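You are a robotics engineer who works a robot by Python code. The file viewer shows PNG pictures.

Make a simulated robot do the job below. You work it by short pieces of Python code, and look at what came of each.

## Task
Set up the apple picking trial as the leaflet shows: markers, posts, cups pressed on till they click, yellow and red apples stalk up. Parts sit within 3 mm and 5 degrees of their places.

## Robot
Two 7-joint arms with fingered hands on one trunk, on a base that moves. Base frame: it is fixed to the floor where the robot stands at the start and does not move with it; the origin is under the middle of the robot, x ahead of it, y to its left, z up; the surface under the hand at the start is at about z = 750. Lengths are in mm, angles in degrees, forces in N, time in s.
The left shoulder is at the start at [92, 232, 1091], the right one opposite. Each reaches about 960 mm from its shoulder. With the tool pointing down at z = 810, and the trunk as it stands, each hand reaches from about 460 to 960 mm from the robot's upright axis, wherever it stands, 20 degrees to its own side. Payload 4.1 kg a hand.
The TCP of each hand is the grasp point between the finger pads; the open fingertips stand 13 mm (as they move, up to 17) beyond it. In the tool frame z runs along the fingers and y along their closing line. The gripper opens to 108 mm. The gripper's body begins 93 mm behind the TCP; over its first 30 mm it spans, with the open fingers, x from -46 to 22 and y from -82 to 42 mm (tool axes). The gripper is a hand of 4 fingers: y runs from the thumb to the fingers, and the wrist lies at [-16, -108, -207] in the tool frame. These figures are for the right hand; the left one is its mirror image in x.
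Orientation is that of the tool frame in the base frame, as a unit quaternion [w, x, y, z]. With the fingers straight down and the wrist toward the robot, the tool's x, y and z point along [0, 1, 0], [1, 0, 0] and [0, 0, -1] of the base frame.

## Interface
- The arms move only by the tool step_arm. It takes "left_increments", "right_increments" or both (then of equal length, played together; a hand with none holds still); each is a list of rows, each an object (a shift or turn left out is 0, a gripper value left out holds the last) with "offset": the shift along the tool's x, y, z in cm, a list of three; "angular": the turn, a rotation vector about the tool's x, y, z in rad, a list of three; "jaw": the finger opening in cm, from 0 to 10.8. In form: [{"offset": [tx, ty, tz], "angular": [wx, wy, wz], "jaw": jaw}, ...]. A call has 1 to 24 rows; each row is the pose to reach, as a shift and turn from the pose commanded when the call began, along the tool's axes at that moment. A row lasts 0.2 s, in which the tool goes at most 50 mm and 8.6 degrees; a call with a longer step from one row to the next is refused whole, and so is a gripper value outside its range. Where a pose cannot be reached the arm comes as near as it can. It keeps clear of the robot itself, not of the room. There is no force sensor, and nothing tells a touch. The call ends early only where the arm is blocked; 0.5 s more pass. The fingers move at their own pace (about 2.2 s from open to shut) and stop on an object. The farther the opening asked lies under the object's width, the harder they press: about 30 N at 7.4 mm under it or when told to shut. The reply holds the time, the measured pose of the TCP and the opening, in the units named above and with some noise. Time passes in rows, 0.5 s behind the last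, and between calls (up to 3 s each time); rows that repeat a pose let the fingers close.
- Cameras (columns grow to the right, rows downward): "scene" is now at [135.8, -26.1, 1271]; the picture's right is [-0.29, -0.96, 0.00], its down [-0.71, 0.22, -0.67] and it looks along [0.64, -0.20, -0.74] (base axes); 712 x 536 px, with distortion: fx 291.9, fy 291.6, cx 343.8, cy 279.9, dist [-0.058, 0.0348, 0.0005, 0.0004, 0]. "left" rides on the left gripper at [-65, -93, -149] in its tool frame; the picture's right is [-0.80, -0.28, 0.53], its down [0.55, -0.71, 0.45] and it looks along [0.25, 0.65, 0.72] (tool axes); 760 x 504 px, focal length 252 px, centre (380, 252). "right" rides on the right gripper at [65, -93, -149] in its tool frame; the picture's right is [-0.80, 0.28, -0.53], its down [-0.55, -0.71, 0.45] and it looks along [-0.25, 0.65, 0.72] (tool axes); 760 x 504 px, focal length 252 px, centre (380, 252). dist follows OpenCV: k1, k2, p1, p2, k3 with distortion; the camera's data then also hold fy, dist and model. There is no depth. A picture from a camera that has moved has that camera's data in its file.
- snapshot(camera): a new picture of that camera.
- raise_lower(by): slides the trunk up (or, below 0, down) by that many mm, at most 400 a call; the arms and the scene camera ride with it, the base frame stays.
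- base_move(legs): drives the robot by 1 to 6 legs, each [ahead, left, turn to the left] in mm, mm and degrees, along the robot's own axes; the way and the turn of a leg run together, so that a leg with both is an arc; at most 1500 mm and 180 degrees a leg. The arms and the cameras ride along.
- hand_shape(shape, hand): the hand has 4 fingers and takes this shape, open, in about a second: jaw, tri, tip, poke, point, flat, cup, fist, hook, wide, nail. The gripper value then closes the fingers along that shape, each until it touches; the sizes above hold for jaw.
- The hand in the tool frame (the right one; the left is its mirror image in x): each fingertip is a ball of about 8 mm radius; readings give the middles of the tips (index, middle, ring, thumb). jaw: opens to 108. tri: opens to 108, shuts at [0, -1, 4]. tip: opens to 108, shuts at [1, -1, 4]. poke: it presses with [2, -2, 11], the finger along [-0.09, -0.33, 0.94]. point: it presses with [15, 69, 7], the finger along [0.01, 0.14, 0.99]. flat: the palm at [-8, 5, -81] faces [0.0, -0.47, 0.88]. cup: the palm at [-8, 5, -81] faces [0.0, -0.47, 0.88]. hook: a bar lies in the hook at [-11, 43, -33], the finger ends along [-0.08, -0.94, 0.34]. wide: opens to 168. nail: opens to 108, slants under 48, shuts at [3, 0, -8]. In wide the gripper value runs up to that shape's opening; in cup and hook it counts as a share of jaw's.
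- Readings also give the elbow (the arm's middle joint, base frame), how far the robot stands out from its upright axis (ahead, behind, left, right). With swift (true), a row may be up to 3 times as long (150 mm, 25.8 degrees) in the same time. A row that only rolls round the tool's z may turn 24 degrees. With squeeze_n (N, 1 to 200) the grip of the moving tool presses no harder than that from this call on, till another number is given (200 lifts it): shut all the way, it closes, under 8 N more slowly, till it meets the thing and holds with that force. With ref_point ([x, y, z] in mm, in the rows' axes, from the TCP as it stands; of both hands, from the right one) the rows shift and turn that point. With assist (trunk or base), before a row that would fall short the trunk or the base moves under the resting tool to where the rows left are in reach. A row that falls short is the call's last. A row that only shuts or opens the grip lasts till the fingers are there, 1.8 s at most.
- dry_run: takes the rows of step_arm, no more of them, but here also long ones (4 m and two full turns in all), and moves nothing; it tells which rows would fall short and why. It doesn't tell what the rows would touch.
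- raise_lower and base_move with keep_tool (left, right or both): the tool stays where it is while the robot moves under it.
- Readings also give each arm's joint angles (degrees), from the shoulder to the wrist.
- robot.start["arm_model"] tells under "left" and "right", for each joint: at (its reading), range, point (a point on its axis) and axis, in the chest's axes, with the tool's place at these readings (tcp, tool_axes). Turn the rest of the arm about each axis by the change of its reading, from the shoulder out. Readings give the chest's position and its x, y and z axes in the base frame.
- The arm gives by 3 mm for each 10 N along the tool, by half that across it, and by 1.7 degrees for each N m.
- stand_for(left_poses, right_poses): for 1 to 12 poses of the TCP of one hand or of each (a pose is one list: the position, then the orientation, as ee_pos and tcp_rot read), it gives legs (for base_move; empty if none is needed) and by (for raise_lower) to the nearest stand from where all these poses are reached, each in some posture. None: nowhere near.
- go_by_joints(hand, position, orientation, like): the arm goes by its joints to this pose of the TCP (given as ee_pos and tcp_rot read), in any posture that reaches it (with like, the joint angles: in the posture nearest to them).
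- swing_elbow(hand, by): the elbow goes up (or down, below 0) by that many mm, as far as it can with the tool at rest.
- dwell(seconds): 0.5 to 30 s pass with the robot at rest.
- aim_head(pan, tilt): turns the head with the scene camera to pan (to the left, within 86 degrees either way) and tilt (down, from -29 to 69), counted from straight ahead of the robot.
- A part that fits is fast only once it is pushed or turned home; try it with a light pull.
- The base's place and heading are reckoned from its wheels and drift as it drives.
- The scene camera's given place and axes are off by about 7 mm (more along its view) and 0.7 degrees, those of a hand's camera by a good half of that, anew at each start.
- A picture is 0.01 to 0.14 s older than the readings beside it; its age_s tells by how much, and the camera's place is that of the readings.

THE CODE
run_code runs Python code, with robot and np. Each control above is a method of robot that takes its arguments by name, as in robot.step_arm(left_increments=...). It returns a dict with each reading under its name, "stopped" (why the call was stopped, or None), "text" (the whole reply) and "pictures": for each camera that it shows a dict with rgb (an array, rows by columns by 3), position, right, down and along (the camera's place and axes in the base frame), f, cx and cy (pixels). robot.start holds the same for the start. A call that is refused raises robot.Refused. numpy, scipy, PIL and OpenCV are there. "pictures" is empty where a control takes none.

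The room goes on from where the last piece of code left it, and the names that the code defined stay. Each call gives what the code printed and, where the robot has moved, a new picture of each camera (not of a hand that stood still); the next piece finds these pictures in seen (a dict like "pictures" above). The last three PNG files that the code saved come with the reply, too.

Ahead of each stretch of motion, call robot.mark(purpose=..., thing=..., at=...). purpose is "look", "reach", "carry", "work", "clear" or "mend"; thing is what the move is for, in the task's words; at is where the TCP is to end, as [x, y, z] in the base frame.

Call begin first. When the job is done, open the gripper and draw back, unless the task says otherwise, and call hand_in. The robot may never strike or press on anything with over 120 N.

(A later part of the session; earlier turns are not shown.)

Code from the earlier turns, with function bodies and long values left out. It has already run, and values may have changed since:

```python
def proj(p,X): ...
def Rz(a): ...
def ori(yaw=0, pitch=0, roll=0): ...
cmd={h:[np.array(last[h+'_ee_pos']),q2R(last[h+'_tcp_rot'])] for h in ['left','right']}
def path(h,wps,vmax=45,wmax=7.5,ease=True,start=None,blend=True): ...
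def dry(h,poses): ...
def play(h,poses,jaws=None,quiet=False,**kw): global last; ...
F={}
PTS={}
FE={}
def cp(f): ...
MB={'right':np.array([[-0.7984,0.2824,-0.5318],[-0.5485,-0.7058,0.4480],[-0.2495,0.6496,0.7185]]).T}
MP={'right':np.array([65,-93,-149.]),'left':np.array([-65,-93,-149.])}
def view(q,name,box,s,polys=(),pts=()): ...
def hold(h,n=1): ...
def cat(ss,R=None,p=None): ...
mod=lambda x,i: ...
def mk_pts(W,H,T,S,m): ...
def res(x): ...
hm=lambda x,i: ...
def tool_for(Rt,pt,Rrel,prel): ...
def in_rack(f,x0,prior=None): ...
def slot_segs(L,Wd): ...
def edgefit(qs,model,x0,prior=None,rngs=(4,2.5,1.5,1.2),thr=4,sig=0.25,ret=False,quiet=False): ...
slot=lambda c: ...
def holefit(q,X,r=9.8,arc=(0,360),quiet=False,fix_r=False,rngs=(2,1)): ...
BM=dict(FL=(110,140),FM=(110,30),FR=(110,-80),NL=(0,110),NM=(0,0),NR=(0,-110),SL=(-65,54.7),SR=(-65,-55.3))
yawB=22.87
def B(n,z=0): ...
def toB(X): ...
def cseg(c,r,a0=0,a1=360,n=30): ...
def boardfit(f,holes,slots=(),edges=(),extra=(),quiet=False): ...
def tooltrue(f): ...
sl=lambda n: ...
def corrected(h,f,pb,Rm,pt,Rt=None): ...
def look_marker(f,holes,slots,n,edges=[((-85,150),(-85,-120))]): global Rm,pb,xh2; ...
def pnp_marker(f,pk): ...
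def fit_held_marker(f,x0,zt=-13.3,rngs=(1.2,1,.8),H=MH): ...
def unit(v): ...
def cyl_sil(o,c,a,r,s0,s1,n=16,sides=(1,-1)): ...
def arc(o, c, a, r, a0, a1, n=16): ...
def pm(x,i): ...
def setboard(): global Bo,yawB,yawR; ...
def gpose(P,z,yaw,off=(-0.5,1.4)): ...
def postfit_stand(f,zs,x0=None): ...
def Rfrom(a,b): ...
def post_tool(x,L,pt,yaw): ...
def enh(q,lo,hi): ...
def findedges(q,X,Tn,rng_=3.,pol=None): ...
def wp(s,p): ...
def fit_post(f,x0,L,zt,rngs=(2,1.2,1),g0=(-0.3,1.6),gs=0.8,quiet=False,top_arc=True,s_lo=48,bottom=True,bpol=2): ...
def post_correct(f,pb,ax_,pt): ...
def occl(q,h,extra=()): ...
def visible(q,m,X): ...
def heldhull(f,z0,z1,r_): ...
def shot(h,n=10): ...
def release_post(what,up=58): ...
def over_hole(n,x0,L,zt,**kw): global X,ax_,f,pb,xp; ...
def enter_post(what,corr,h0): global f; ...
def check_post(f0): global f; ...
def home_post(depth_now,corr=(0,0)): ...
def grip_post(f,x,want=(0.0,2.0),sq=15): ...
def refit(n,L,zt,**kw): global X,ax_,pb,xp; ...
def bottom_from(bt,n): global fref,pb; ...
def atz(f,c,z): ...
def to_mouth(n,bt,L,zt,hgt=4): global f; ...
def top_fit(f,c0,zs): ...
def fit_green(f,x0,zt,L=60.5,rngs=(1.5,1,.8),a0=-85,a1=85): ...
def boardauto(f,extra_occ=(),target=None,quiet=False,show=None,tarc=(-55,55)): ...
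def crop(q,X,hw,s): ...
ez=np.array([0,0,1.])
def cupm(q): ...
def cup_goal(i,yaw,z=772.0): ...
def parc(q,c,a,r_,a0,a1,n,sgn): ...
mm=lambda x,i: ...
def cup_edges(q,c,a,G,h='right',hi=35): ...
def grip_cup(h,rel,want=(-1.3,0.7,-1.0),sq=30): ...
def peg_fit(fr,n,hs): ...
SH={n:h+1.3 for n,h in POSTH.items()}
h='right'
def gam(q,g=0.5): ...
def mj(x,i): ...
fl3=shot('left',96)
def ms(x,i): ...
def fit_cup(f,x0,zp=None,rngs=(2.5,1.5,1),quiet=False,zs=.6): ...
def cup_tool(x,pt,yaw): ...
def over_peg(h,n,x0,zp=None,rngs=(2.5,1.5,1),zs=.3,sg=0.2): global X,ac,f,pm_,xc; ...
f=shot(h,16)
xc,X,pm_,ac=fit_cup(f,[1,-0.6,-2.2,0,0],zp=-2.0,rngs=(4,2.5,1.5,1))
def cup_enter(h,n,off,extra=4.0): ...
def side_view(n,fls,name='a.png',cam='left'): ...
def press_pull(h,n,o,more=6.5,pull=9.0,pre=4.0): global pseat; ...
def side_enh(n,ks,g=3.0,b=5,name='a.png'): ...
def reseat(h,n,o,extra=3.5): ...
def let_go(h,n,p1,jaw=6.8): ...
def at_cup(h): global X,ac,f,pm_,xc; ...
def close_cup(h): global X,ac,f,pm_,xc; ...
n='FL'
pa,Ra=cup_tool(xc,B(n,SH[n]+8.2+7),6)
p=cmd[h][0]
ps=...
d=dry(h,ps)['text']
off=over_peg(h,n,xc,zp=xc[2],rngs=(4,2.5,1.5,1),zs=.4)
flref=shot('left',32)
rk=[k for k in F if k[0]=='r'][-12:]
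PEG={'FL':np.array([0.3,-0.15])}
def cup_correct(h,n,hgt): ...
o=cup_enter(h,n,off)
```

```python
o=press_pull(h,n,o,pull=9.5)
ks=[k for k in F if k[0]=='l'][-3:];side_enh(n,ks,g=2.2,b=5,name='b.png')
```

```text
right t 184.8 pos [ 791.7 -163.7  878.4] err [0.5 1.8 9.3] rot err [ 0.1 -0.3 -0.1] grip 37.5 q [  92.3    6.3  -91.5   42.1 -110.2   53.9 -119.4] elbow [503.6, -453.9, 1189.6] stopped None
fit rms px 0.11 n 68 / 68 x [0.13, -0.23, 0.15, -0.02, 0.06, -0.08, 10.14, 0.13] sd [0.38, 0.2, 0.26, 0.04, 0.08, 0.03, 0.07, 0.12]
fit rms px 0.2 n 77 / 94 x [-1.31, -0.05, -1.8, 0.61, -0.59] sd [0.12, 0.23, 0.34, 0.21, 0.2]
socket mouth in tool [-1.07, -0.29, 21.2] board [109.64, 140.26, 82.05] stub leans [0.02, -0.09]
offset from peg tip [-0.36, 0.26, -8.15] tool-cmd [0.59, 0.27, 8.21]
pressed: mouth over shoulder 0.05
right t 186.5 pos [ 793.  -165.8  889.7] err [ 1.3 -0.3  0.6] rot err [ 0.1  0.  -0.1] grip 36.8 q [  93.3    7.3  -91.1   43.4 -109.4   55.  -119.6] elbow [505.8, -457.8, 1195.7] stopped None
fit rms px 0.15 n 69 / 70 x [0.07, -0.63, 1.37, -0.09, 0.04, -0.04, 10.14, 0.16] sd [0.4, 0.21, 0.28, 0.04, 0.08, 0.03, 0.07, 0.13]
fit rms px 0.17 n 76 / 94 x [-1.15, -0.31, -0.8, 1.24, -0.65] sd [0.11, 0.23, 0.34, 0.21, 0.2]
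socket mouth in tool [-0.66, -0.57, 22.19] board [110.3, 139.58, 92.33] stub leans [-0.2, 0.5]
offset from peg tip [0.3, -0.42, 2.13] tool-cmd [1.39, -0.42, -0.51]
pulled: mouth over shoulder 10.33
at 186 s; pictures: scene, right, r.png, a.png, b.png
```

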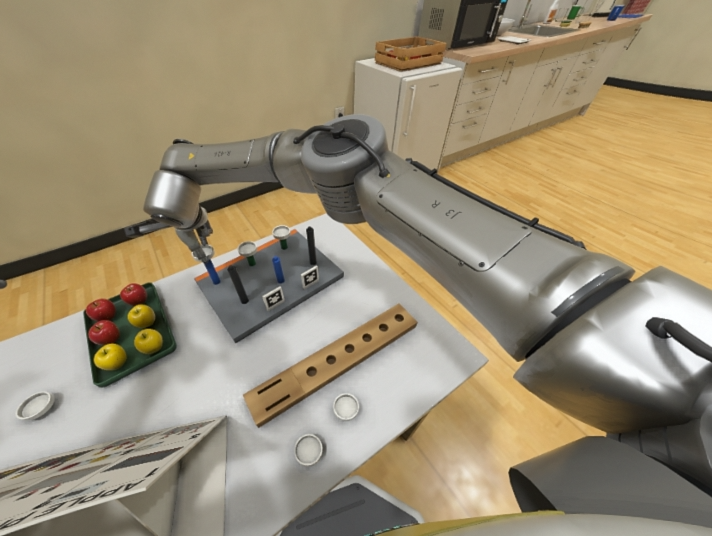

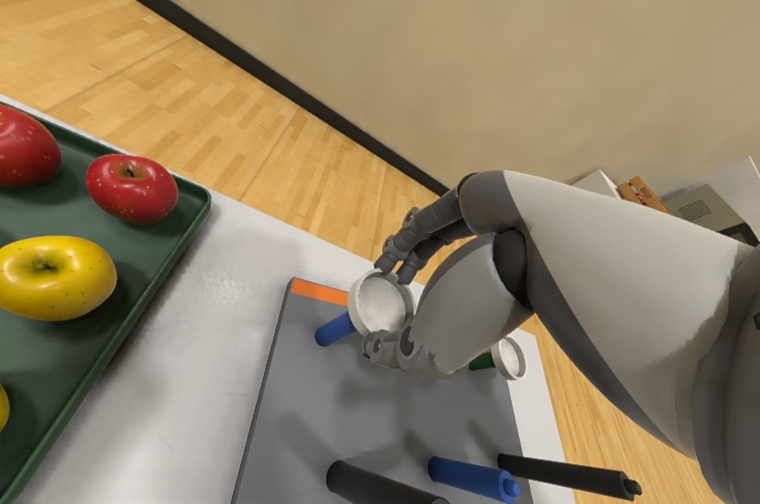

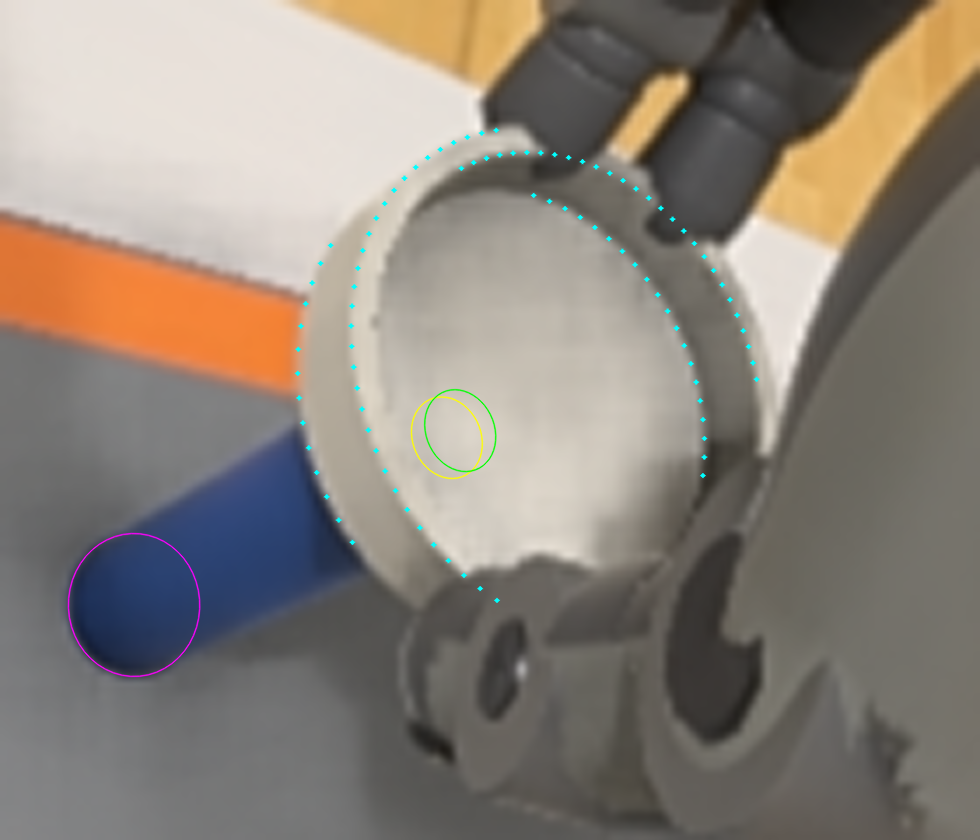

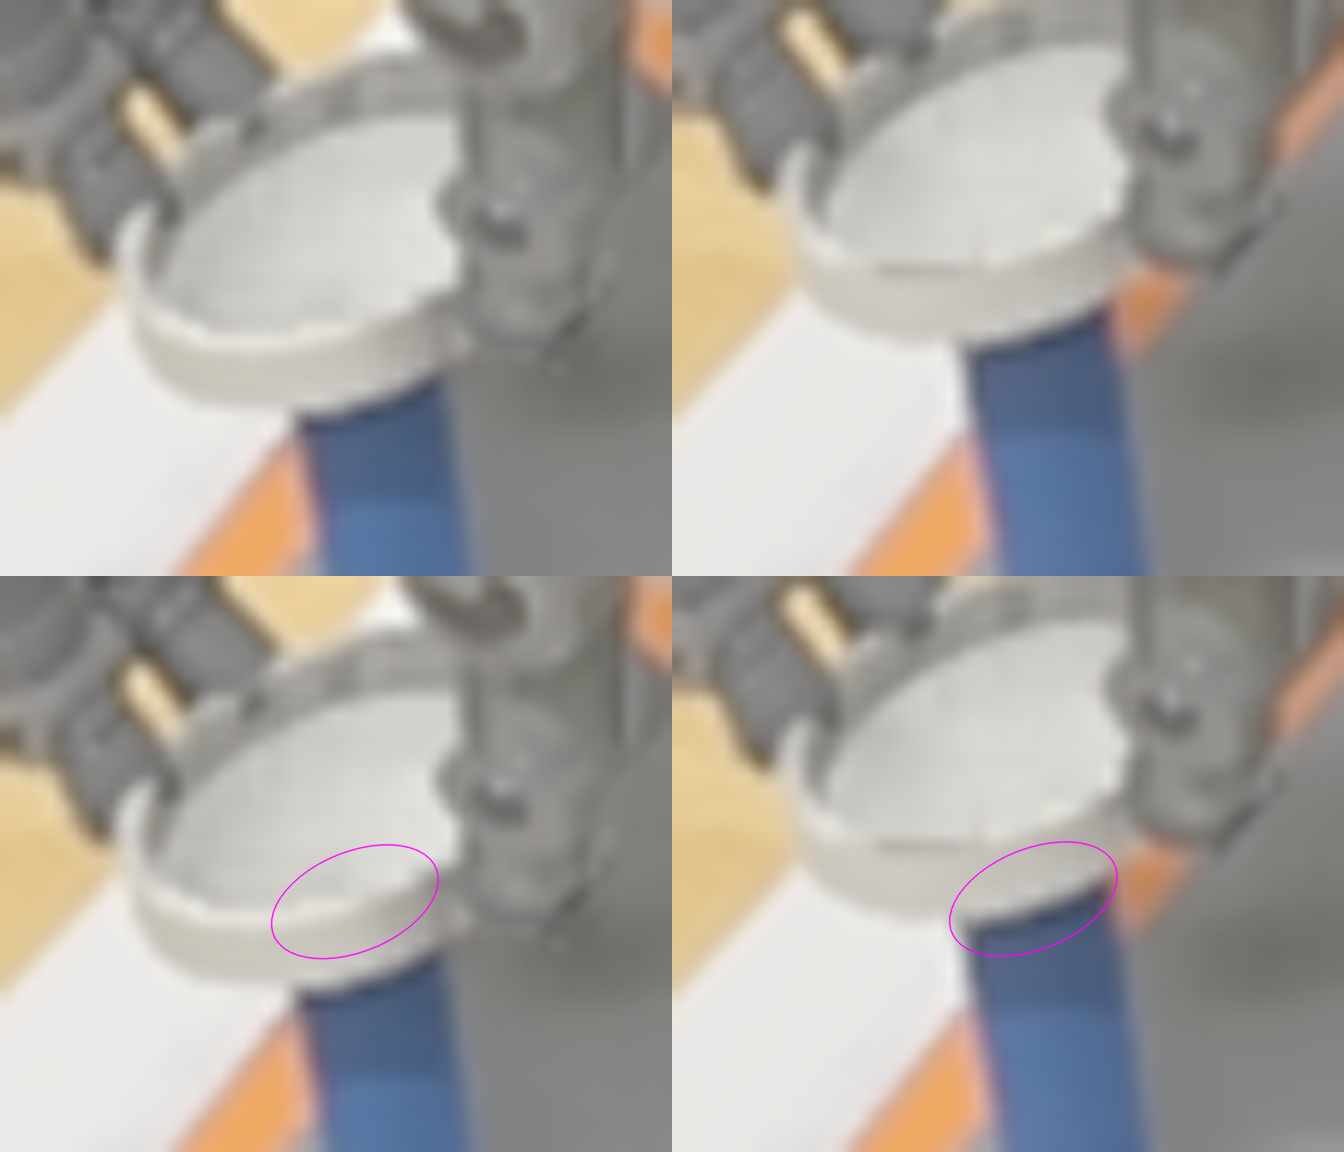

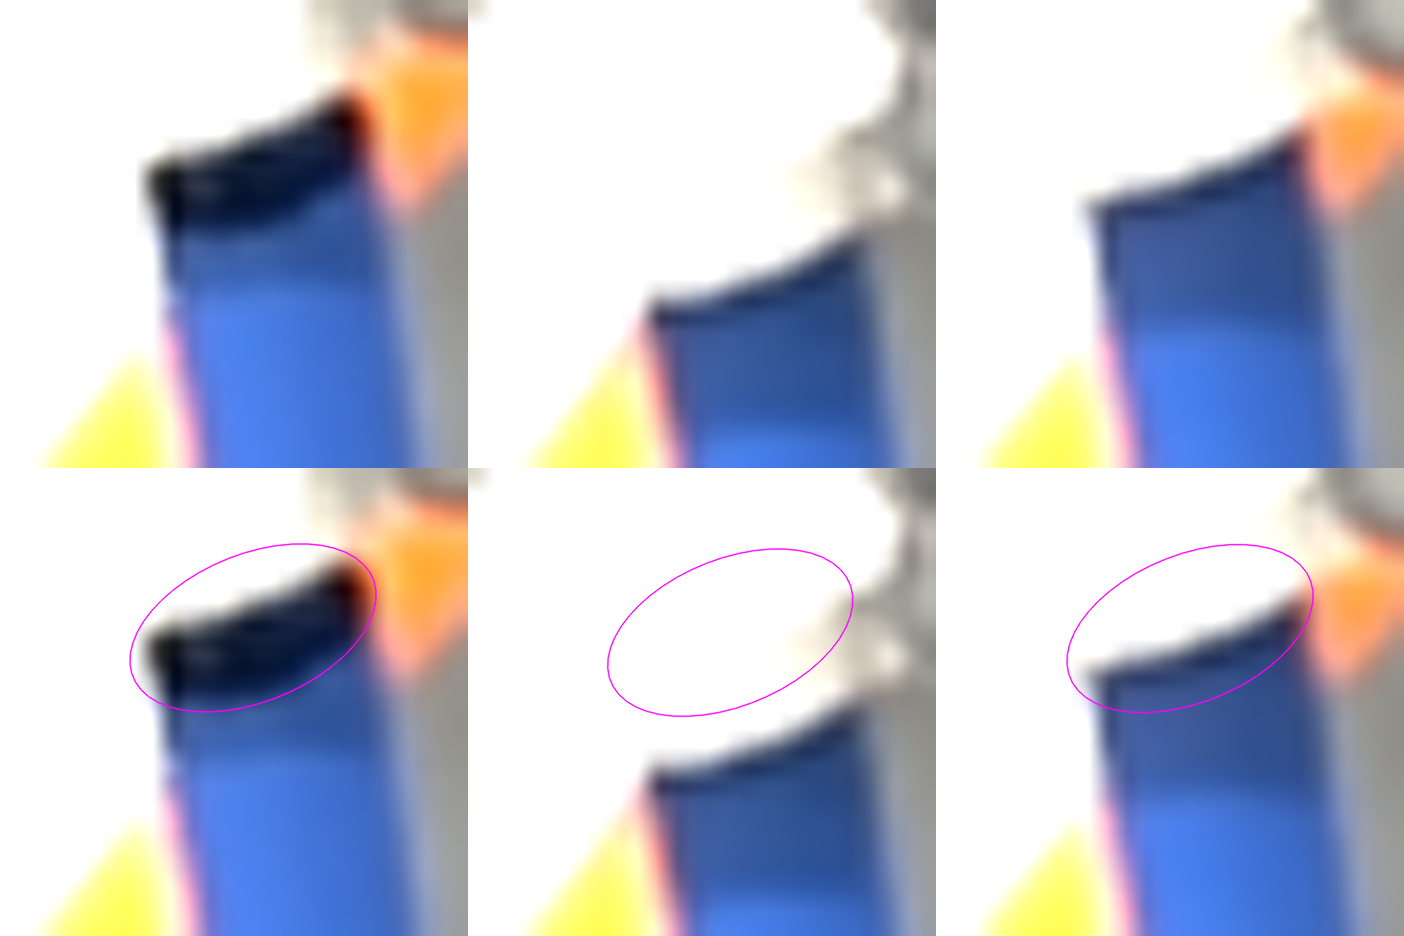

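```python
o=reseat(h,n,o)
p1=cmd[h][0]+[0,0,3.0];R0=cmd[h][1]
def table_cup(fr,key,z=773.7):
    q=cp(fr)
    m=lambda x,i:cat([parc(q,np.r_[x,z],ez,23.1,120,240,24,1),parc(q,np.r_[x,z],ez,25.8,-180,180,40,-1)])
    x=edgefit([q],m,PTS[key][:2],rngs=(6,4,2,1));u=proj(q,np.r_[x,z])[0].astype(int);print(key,x-PTS[key][:2])
    view(q,'a.png',(max(u[0]-80,0),max(u[1]-70,0),u[0]+80,u[1]+70),5,pts=m(x,0)[0]);return np.r_[x,z]
PTS['c4']=table_cup('r74','c4')
for yw in (-25,-35,-45):
    g,Rg=cup_goal(4,yw,772.0)
    ps=path(h,[(p1+[0,0,25],None,20),(p1+[-10,-6,62],None,40),(np.array([680,-235,942.]),ori(-3),45),(g+[35,18,85],Rg,45),(g+[0,0,40],Rg,35),(g,Rg,15)],start=(p1,R0))
    d=dry(h,ps)['text'];print(yw,len(ps),d[:160])
```

```text
right t 187.6 pos [ 791.8 -164.7  878.5] err [0.7 0.6 3.2] rot err [-0.  -0.1 -0. ] grip 36.8 q [  92.5    6.5  -91.6   42.6 -110.    54.1 -119.2] elbow [504.8, -453.4, 1188.6] stopped None
fit rms px 0.15 n 66 / 68 x [0.49, -0.1, 0.49, -0.01, 0.04, -0.05, 10.14, 0.16] sd [0.38, 0.2, 0.26, 0.04, 0.08, 0.03, 0.07, 0.12]
fit rms px 0.17 n 75 / 94 x [-1.14, -0.22, -1.16, 0.82, -0.57] sd [0.11, 0.22, 0.34, 0.21, 0.19]
socket mouth in tool [-0.82, -0.45, 21.83] board [109.4, 140.61, 82.4] stub leans [-0.02, 0.11]
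offset from peg tip [-0.6, 0.61, -7.8] tool-cmd [0.56, 0.09, 3.03]
seated: mouth over shoulder 0.4
fit rms px 0.12 n 63 / 64 x [372.86, -410.74] sd [0.02, 0.02]
c4 [-0.3 -0.5]
-25 18 every row is in reach
right fingertips at the last pose, as now bent (base frame): [[402.0, -410.0, 768.0], [395.0, -429.0, 768.0], [358.0, -432.0, 843.0], [343
-35 18 every row is in reach
right fingertips at the last pose, as now bent (base frame): [[402.0, -415.0, 768.0], [392.0, -433.0, 768.0], [354.0, -429.0, 843.0], [346
-45 18 every row is in reach
right fingertips at the last pose, as now bent (base frame): [[400.0, -420.0, 768.0], [387.0, -436.0, 768.0], [351.0, -425.0, 843.0], [349
at 188 s; pictures: scene, right, r.png, a.png
```

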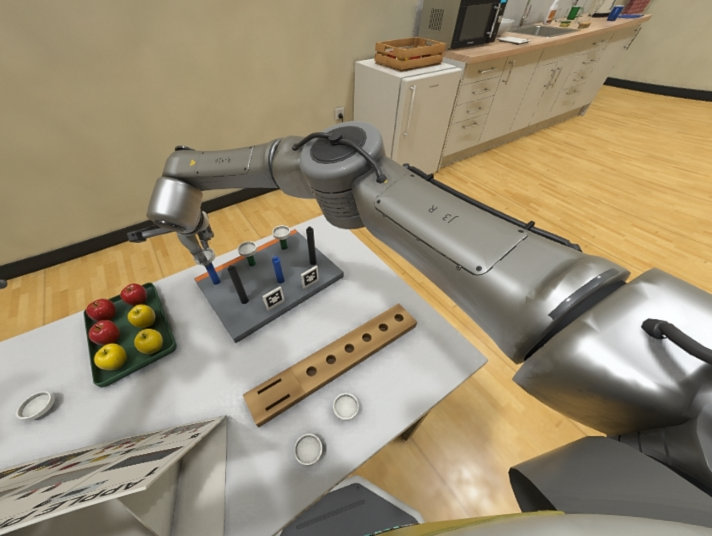

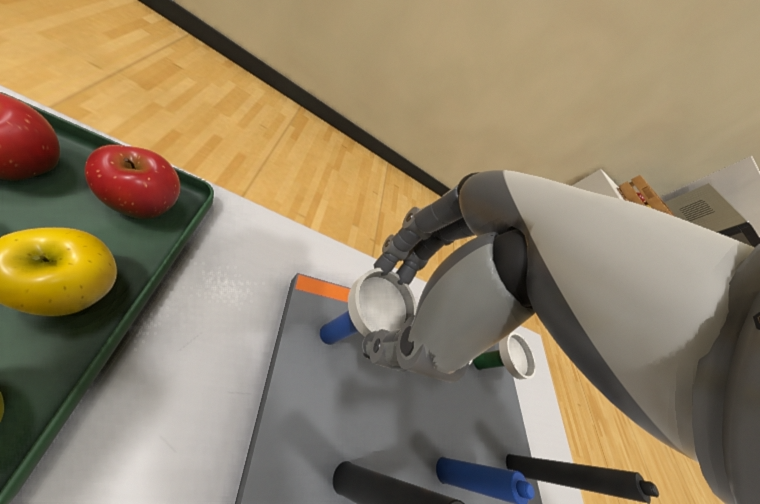

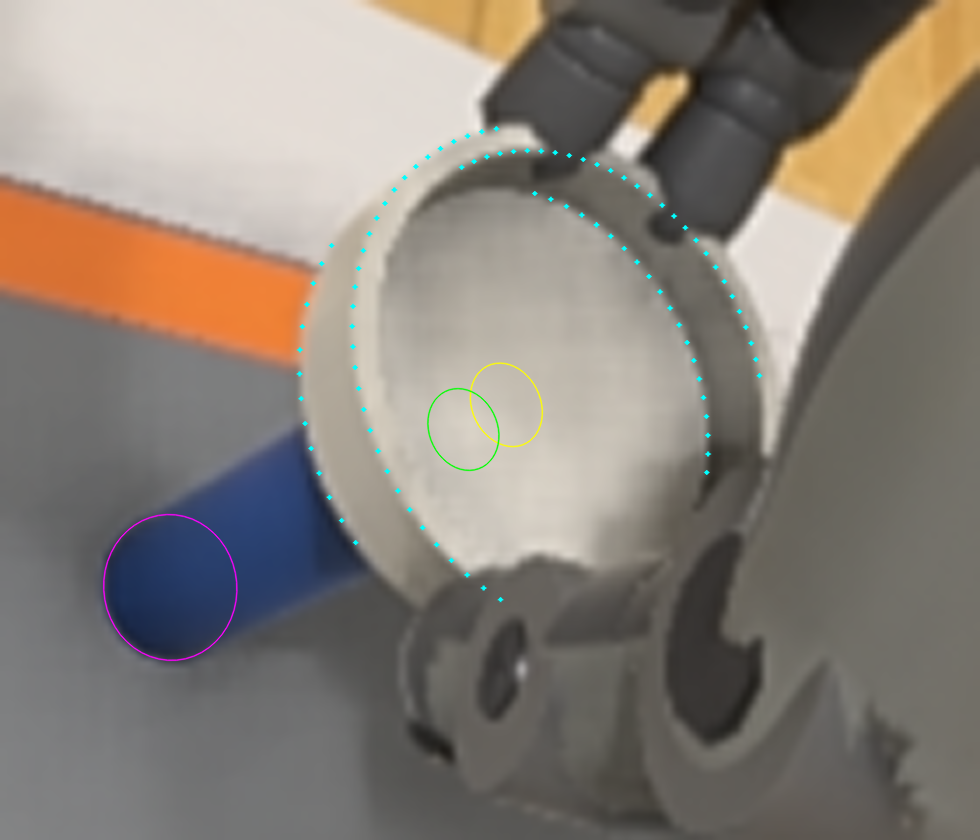

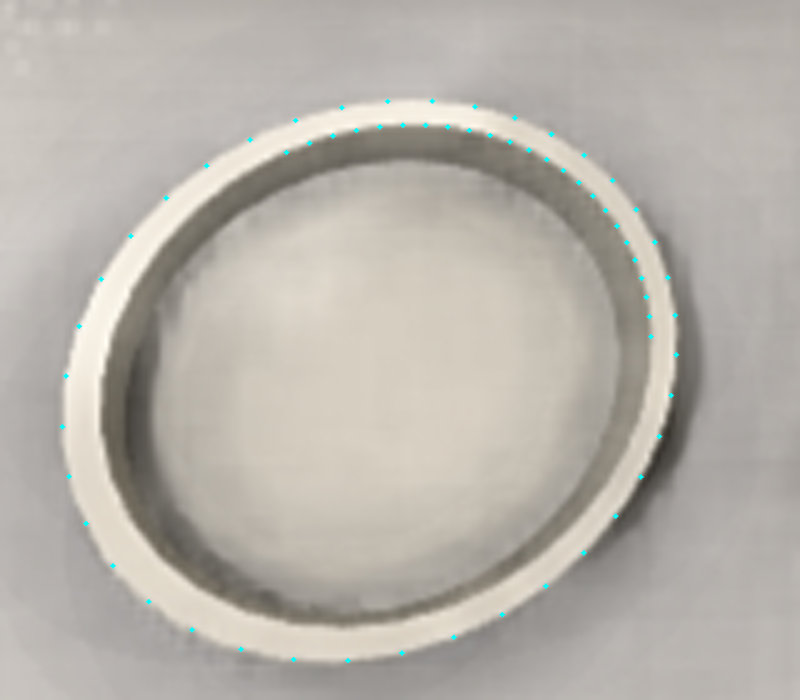

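```python
yw=-30;g,Rg=cup_goal(4,yw,772.0)
ps=path(h,[(p1+[0,0,25],None,20),(p1+[-10,-6,62],None,40),(np.array([635,-262,942.]),ori(-8),45),(g+[35,18,85],Rg,45),(g+[0,0,40],Rg,35),(g,Rg,15)],start=(p1,R0))
assert dry(h,ps)['text'].startswith('every')
let_go(h,n,p1)
robot.mark(purpose='reach',thing='fourth cup',at=g.tolist())
play(h,ps);at_cup(h)
for k in ('r76','r78','r79','r81','r83'):
    if k in F and k in FE:
        for nn in ('NR','NM'): peg_fit(k,nn,SH[nn])
```

```text
right t 194.1 pos [ 371.7 -409.   771.3] err [-1.2  0.3 -0.7] rot err [ 0.2 -0.   0.2] grip 68.8 q [  87.9   12.3 -115.4  129.3 -126.9   98.    -5.8] elbow [513.0, -505.3, 1158.0] stopped None
right tool [ 373.2 -410.8  772.3] d [ 0.2 -1.5  0.3] drot [0.08, 0.03, 0.33]
fit rms px 0.14 n 89 / 94 x [0.07, -0.6, -1.98, -0.21, 0.14] sd [0.11, 0.23, 0.34, 0.21, 0.21]
socket mouth in tool [-0.01, -0.54, 21.02] board [-371.38, 78.13, -22.75] stub leans [-0.08, -0.16]
r76 NR shoulder [-0.19, -2.43, 121.02] foot [0.23, -0.06]
r76 NM shoulder [0.0, 0.12, 82.28] foot [0.18, 0.01]
r78 NR shoulder [-0.1, -2.1, 121.2] foot [0.28, -0.13]
r78 NM shoulder [0.24, 1.82, 83.47] foot [0.22, -0.09]
r79 NR shoulder [0.0, -2.08, 121.16] foot [0.13, -0.03]
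r79 NM shoulder [0.37, 1.34, 83.1] foot [0.11, -0.11]
r81 NR shoulder [-0.02, -2.37, 121.07] foot [0.18, -0.16]
r81 NM shoulder [0.31, 0.71, 82.64] foot [0.14, -0.08]
r83 NR shoulder [-0.13, -1.87, 121.24] foot [0.23, -0.21]
r83 NM shoulder [0.47, 2.06, 83.43] foot [0.1, -0.12]
at 194 s; pictures: scene, right, r.png
```

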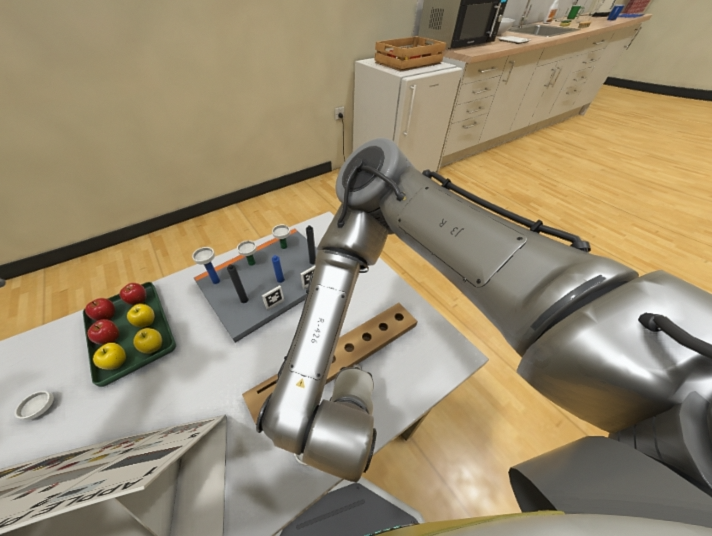

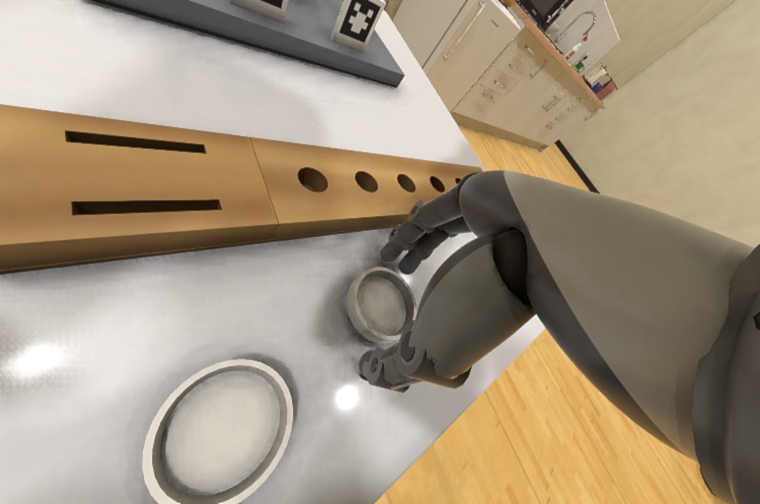

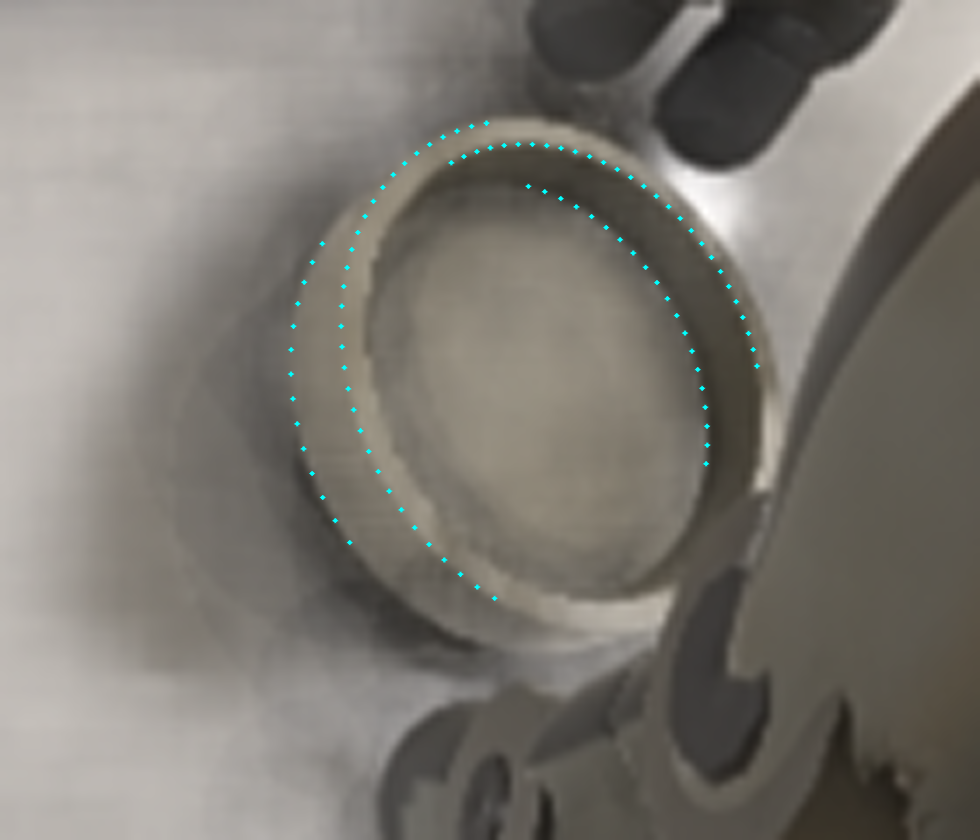

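```python
fc4=f;PTS['c5']=table_cup(fc4,'c5')
def peg_multi(frs,n,hs):
    qs=[cp(k) for k in frs]
    def m(x,i):
        o=qs[i]['position'];c=x[:3];b=B(n)+[x[3],x[4],0];a=unit(c-b);L=np.linalg.norm(c-b)
        X,T_,pl=cat(cyl_sil(o,c,a,9.8,-L+6,-3,n=14)+[arc(o,c,a,9.85,-80,80,16),arc(o,c,a,9.85,100,140,5),arc(o,c,a,9.85,220,260,5),arc(o,b,a,10.1,-60,60,14)]);return X,T_,pl
    x=edgefit(qs,m,np.r_[B(n,hs),0,0],rngs=(3,2,1),thr=2,prior=lambda x:np.r_[x[3:5]/.3,(x[2]-B(n,hs)[2])/.1],quiet=True)
    o=toB(x[:3])-np.r_[BM[n],0];print(n,'shoulder',np.round(o,2).tolist(),'foot',np.round(x[3:5],2).tolist());return o[:2]
boardauto('r65',[],None)
PEG['NR']=peg_multi(['r65','r67','r76','r78','r81'],'NR',122);PEG['NM']=peg_multi(['r76','r78','r81',flref],'NM',82);PEG['NL']=peg_multi([fl3,flref],'NL',122)
close_cup(h)
n='NR';pa,Ra=cup_tool(xc,B(np.array(BM[n])+PEG[n],SH[n]+8.2+7),-10)
robot.mark(purpose='carry',thing='fourth cup to the near right post',at=(pa-[0,0,15]).tolist())
p=cmd[h][0]
ps=path(h,[(p+[0,0,28],None,20),(p+[35,-3,80],None,45),(pa+[-110,8,32],Ra,45),(pa+[-15,1,32],Ra,40),(pa+[0,0,20],Ra,25),(pa,Ra,15)])
d=dry(h,ps)['text'];print(len(ps),d[:100]);assert d.startswith('every')
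play(h,ps)
off=over_peg(h,n,xc,zp=xc[2],rngs=(4,2.5,1.5,1),zs=.4)
flref=shot('left',32);side_view(n,[flref])
```

```text
fit rms px 0.51 n 53 / 64 x [318.24, -320.89] sd [0.02, 0.02]
c5 [-1.2 -0.8]
fit rms px 0.1 n 91 / 92 x [-1.48, -1.08, 0.49, 0.1, -0.16, 0.0, 10.08, 0.16] sd [0.22, 0.33, 0.26, 0.04, 0.03, 0.05, 0.07, 0.11]
NR shoulder [0.15, 0.08, 122.04] foot [0.17, -0.1]
NM shoulder [0.01, -0.04, 81.97] foot [0.18, -0.01]
NL shoulder [-0.02, -0.04, 121.94] foot [0.35, -0.29]
right t 195.6 pos [ 371.8 -408.9  771.3] err [-1.2  0.8 -0.8] rot err [ 0.1 -0.1  0.1] grip 43.0 q [  87.9   12.3 -115.4  129.3 -126.9   98.    -5.8] elbow [513.0, -505.3, 1158.0] stopped None
[[10.0, 29.2, 4.0], [-9.5, 28.4, 3.4], [-27.4, -6.8, -62.1], [-1.8, -29.6, 3.2]]
fit rms px 0.15 n 75 / 94 x [0.78, 0.19, -2.11, -0.6, -0.36] sd [0.1, 0.24, 0.35, 0.28, 0.2]
socket mouth in tool [0.54, 0.05, 20.89] board [-370.53, 78.04, -22.56] stub leans [-0.67, 0.03]
15 every row is in reach
right fingertips at the last pose, as now bent (base frame): [[818.0, -436.0, 
right t 199.1 pos [ 789.1 -440.5  931.2] err [ 1.4 -0.2 -0.9] rot err [ 0.1  0.2 -0.2] grip 37.5 q [ 102.    41.8 -110.2   78.2 -104.9   49.6 -100. ] elbow [490.2, -662.7, 1308.5] stopped None
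right tool [ 788.1 -441.4  932.3] d [ 0.4 -1.1  0.1] drot [0.06, 0.27, -0.19]
fit rms px 0.14 n 88 / 96 x [-0.9, -1.02, 0.87, 0.08, 0.01, -0.02, 10.3, 0.1] sd [0.34, 0.32, 0.19, 0.05, 0.06, 0.02, 0.05, 0.08]
fit rms px 0.16 n 75 / 94 x [1.31, -0.28, -2.17, 1.21, -0.35] sd [0.1, 0.2, 0.29, 0.2, 0.19]
socket mouth in tool [1.8, -0.42, 20.82] board [1.5, -109.31, 136.64] stub leans [0.74, 1.59]
offset from peg tip [1.5, 0.69, 6.44] tool-cmd [1.26, -0.01, -0.66]
at 199 s; pictures: scene, right, r.png
```

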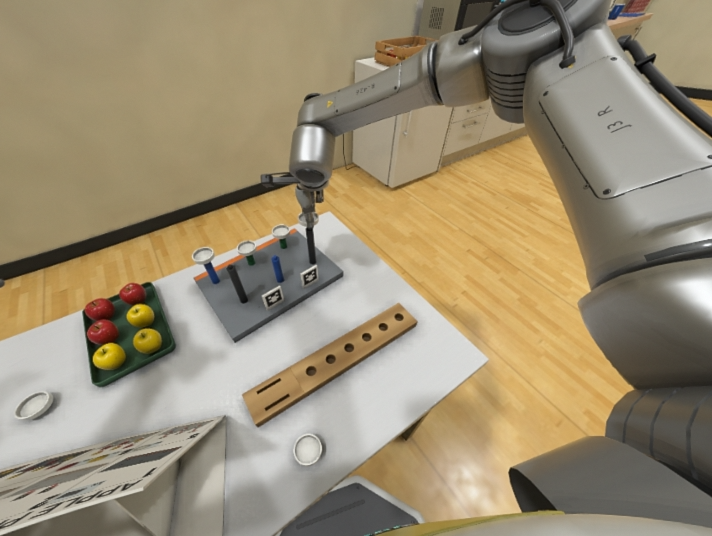

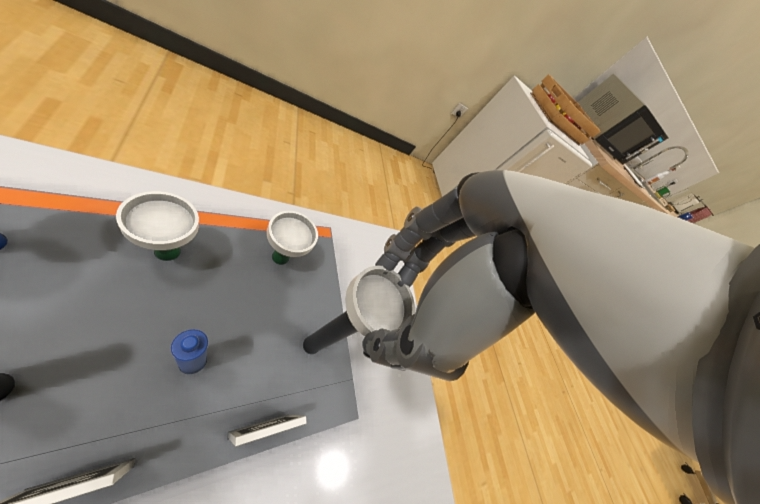

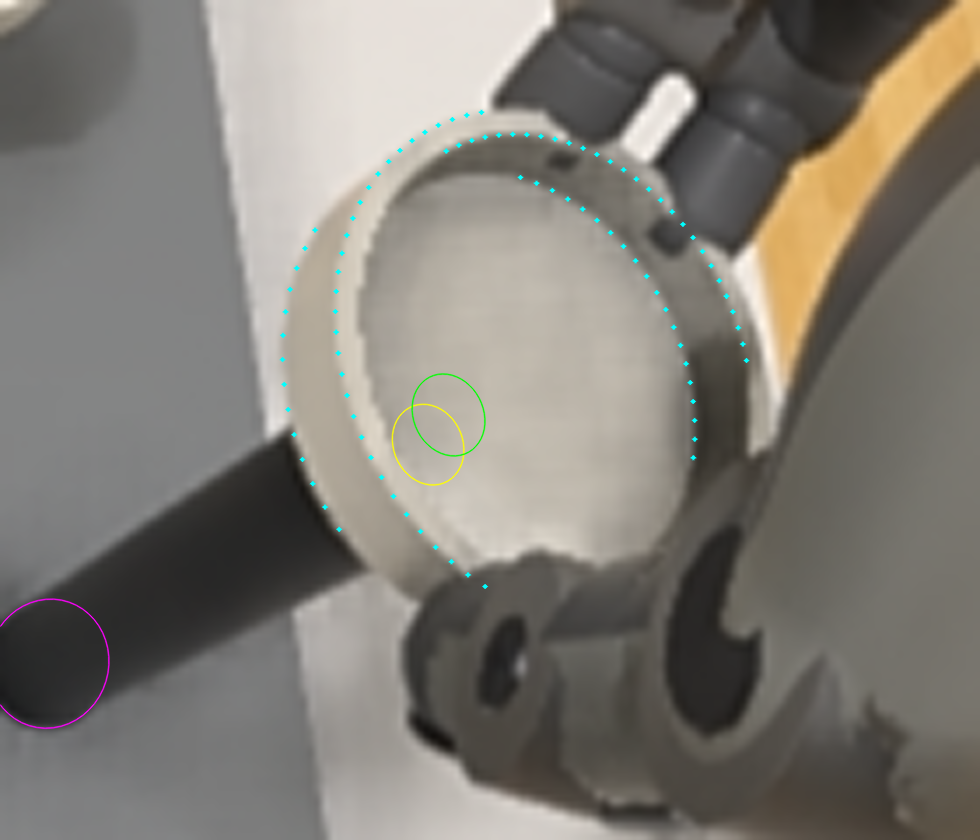

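```python
ql=cp(flref);print(proj(ql,[B('NR',122),B('NR',135),B('NM',82),B('NL',122)]))
def camfor(hh,p,R):
    C=R@MB[hh];return dict(position=p+R@MP[hh],right=C[:,0],down=C[:,1],along=C[:,2],f=252,cx=380,cy=252)
for p,yw in (((555,82,1044),0),((555,82,1044),-10),((556,120,1044),-10),((557,150,1000),-15),((557,150,1000),-25),((559,194,950),-30),((559,194,950),-45)):
    q=camfor('left',np.array(p,float),ori(yw));X=B('NR',125)-q['position'];print(p,yw,np.round([380+252*X@q['right']/(X@q['along']),252+252*X@q['down']/(X@q['along'])]),np.degrees(np.arctan2(-X[2],np.hypot(*X[:2]))).round(1))
```

```text
[[727.6 -27.6]
 [732.5 -41. ]
 [665.2  71.1]
 [620.1 108.3]]
(555, 82, 1044) 0 [730. -32.] 27.6
(555, 82, 1044) -10 [624.  -4.] 26.8
(556, 120, 1044) -10 [647. -25.] 25.7
(557, 150, 1000) -15 [620. -61.] 21.1
(557, 150, 1000) -25 [535. -21.] 20.6
(559, 194, 950) -30 [510. -54.] 15.7
(559, 194, 950) -45 [419.   8.] 15.2
at 199 s; pictures: none, as the robot has not moved
```

```python
robot.mark(purpose='work',thing='press the fourth cup onto the near right post',at=(cmd[h][0]-[0,0,14]).tolist())
o=cup_enter(h,n,off)
def shaft(fr,n,ztop):
    q=cp(fr);oo=q['position'];w=unit((B(n)-oo)*[1,1,0]);s=np.cross(ez,w)
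    def m(x,i):
        b=B(n)+s*x[0];c=B(n,ztop)+s*x[1];a=unit(c-b);return cat(cyl_sil(oo,b,a,x[2],8,ztop,n=30))
    x=edgefit([q],m,[0,0,9.8],rngs=(3,2,1),quiet=True);print(fr,'shaft sideways at foot, at',ztop,np.round(x,2).tolist(),'| cup sideways',round(float((pm_-B(n))@s),2));return s
s_=shaft(f,n,85)
```

```text
right t 200.6 pos [ 788.9 -440.7  917.3] err [2.1 0.3 3.7] rot err [-0.   0.  -0.3] grip 37.1 q [ 101.2   39.9 -111.    77.3 -106.7   50.2  -98.8] elbow [496.4, -654.0, 1299.9] stopped None
fit rms px 0.13 n 87 / 92 x [-1.63, -1.41, 0.34, 0.06, -0.07, 0.1, 10.28, -0.07] sd [0.35, 0.33, 0.23, 0.06, 0.07, 0.03, 0.05, 0.08]
fit rms px 0.17 n 75 / 94 x [1.86, -0.38, -2.73, 1.33, -0.75] sd [0.1, 0.22, 0.33, 0.2, 0.19]
socket mouth in tool [2.39, -0.68, 20.26] board [1.71, -109.4, 122.24] stub leans [-0.12, 0.12]
offset from peg tip [1.71, 0.6, -7.96] tool-cmd [2.57, 0.47, 3.04]
mouth over shoulder 0.24
r88 shaft sideways at foot, at 85 [0.38, 1.44, 9.55] | cup sideways 1.81
at 201 s; pictures: scene, right, r.png
```

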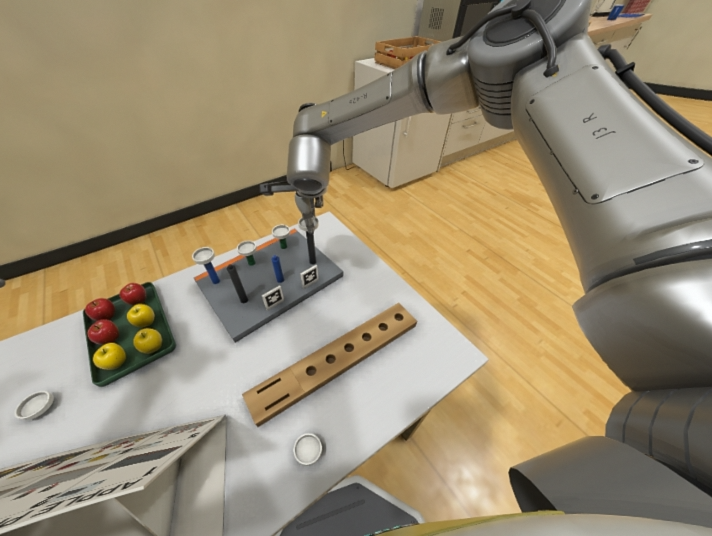

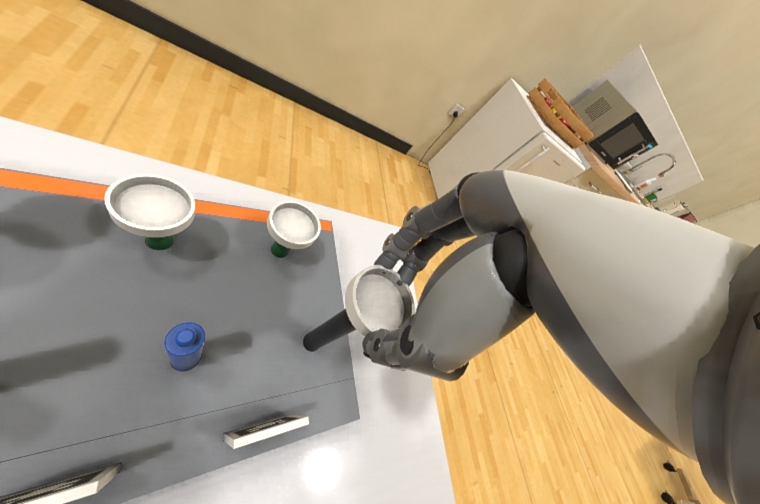

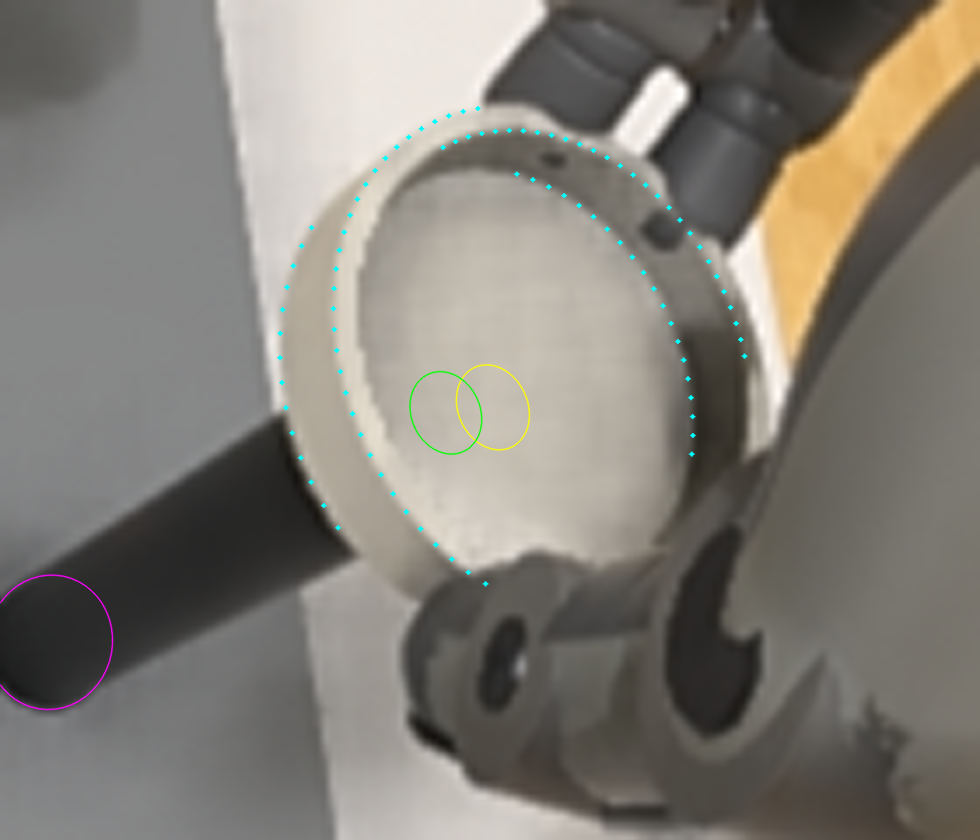

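```python
R0=cmd[h][1];p=cmd[h][0]-Rz(yawB)@np.r_[o[:2]*1.0,0]
play(h,path(h,[(p-[0.8,0,6.3],R0,3.5)],ease=False))
o=over_peg(h,n,xc,zp=xc[2]-.5,zs=.6,sg=0);print('pressed: mouth over shoulder',round(o[2]+8.2,2));shaft(f,n,85)
pp=p+[0,0,4+9.5]
robot.mark(purpose='work',thing='light pull on the cup',at=pp.tolist())
play(h,path(h,[(pp,R0,5)]))
o=over_peg(h,n,xc,zp=xc[2]+.8,zs=.6,sg=0);print('pulled: mouth over shoulder',round(o[2]+8.2,2));shaft(f,n,90)
```

```text
right t 201.5 pos [ 785.5 -440.7  917. ] err [0.8 1.5 9.7] rot err [-0.1 -0.4 -0.1] grip 37.1 q [ 101.1   40.  -111.1   77.7 -107.4   50.   -98.1] elbow [494.7, -655.2, 1299.5] stopped None
fit rms px 0.15 n 87 / 94 x [-0.68, -1.04, 1.34, 0.05, -0.09, 0.09, 10.28, -0.02] sd [0.34, 0.34, 0.23, 0.06, 0.07, 0.03, 0.05, 0.08]
fit rms px 0.18 n 79 / 94 x [1.89, -0.1, -3.23, 1.35, -0.68] sd [0.11, 0.24, 0.35, 0.2, 0.19]
socket mouth in tool [2.43, -0.37, 19.77] board [0.0, -109.45, 121.89] stub leans [0.28, 0.04]
offset from peg tip [0.0, 0.55, -8.31] tool-cmd [2.74, 0.97, 8.49]
pressed: mouth over shoulder -0.11
r89 shaft sideways at foot, at 85 [0.23, 0.28, 9.6] | cup sideways 0.2
right t 203.0 pos [ 786.  -442.3  925. ] err [ 0.5 -0.1 -2.1] rot err [-0.1  0.1 -0.1] grip 36.9 q [ 102.    40.8 -110.8   78.4 -106.3   50.9  -99.1] elbow [493.1, -660.2, 1307.9] stopped None
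fit rms px 0.13 n 85 / 92 x [-0.78, -1.11, 0.84, 0.06, -0.09, 0.12, 10.26, -0.02] sd [0.36, 0.36, 0.24, 0.06, 0.07, 0.03, 0.05, 0.08]
fit rms px 0.15 n 75 / 94 x [1.59, -0.33, -2.49, 1.68, -0.77] sd [0.11, 0.23, 0.34, 0.2, 0.2]
socket mouth in tool [2.27, -0.64, 20.49] board [-1.27, -110.33, 129.78] stub leans [-0.07, 0.44]
offset from peg tip [-1.27, -0.33, -0.42] tool-cmd [1.55, -0.18, -2.69]
pulled: mouth over shoulder 7.78
r90 shaft sideways at foot, at 90 [-0.49, -0.93, 9.57] | cup sideways -1.31
at 203 s; pictures: scene, right, r.png
```

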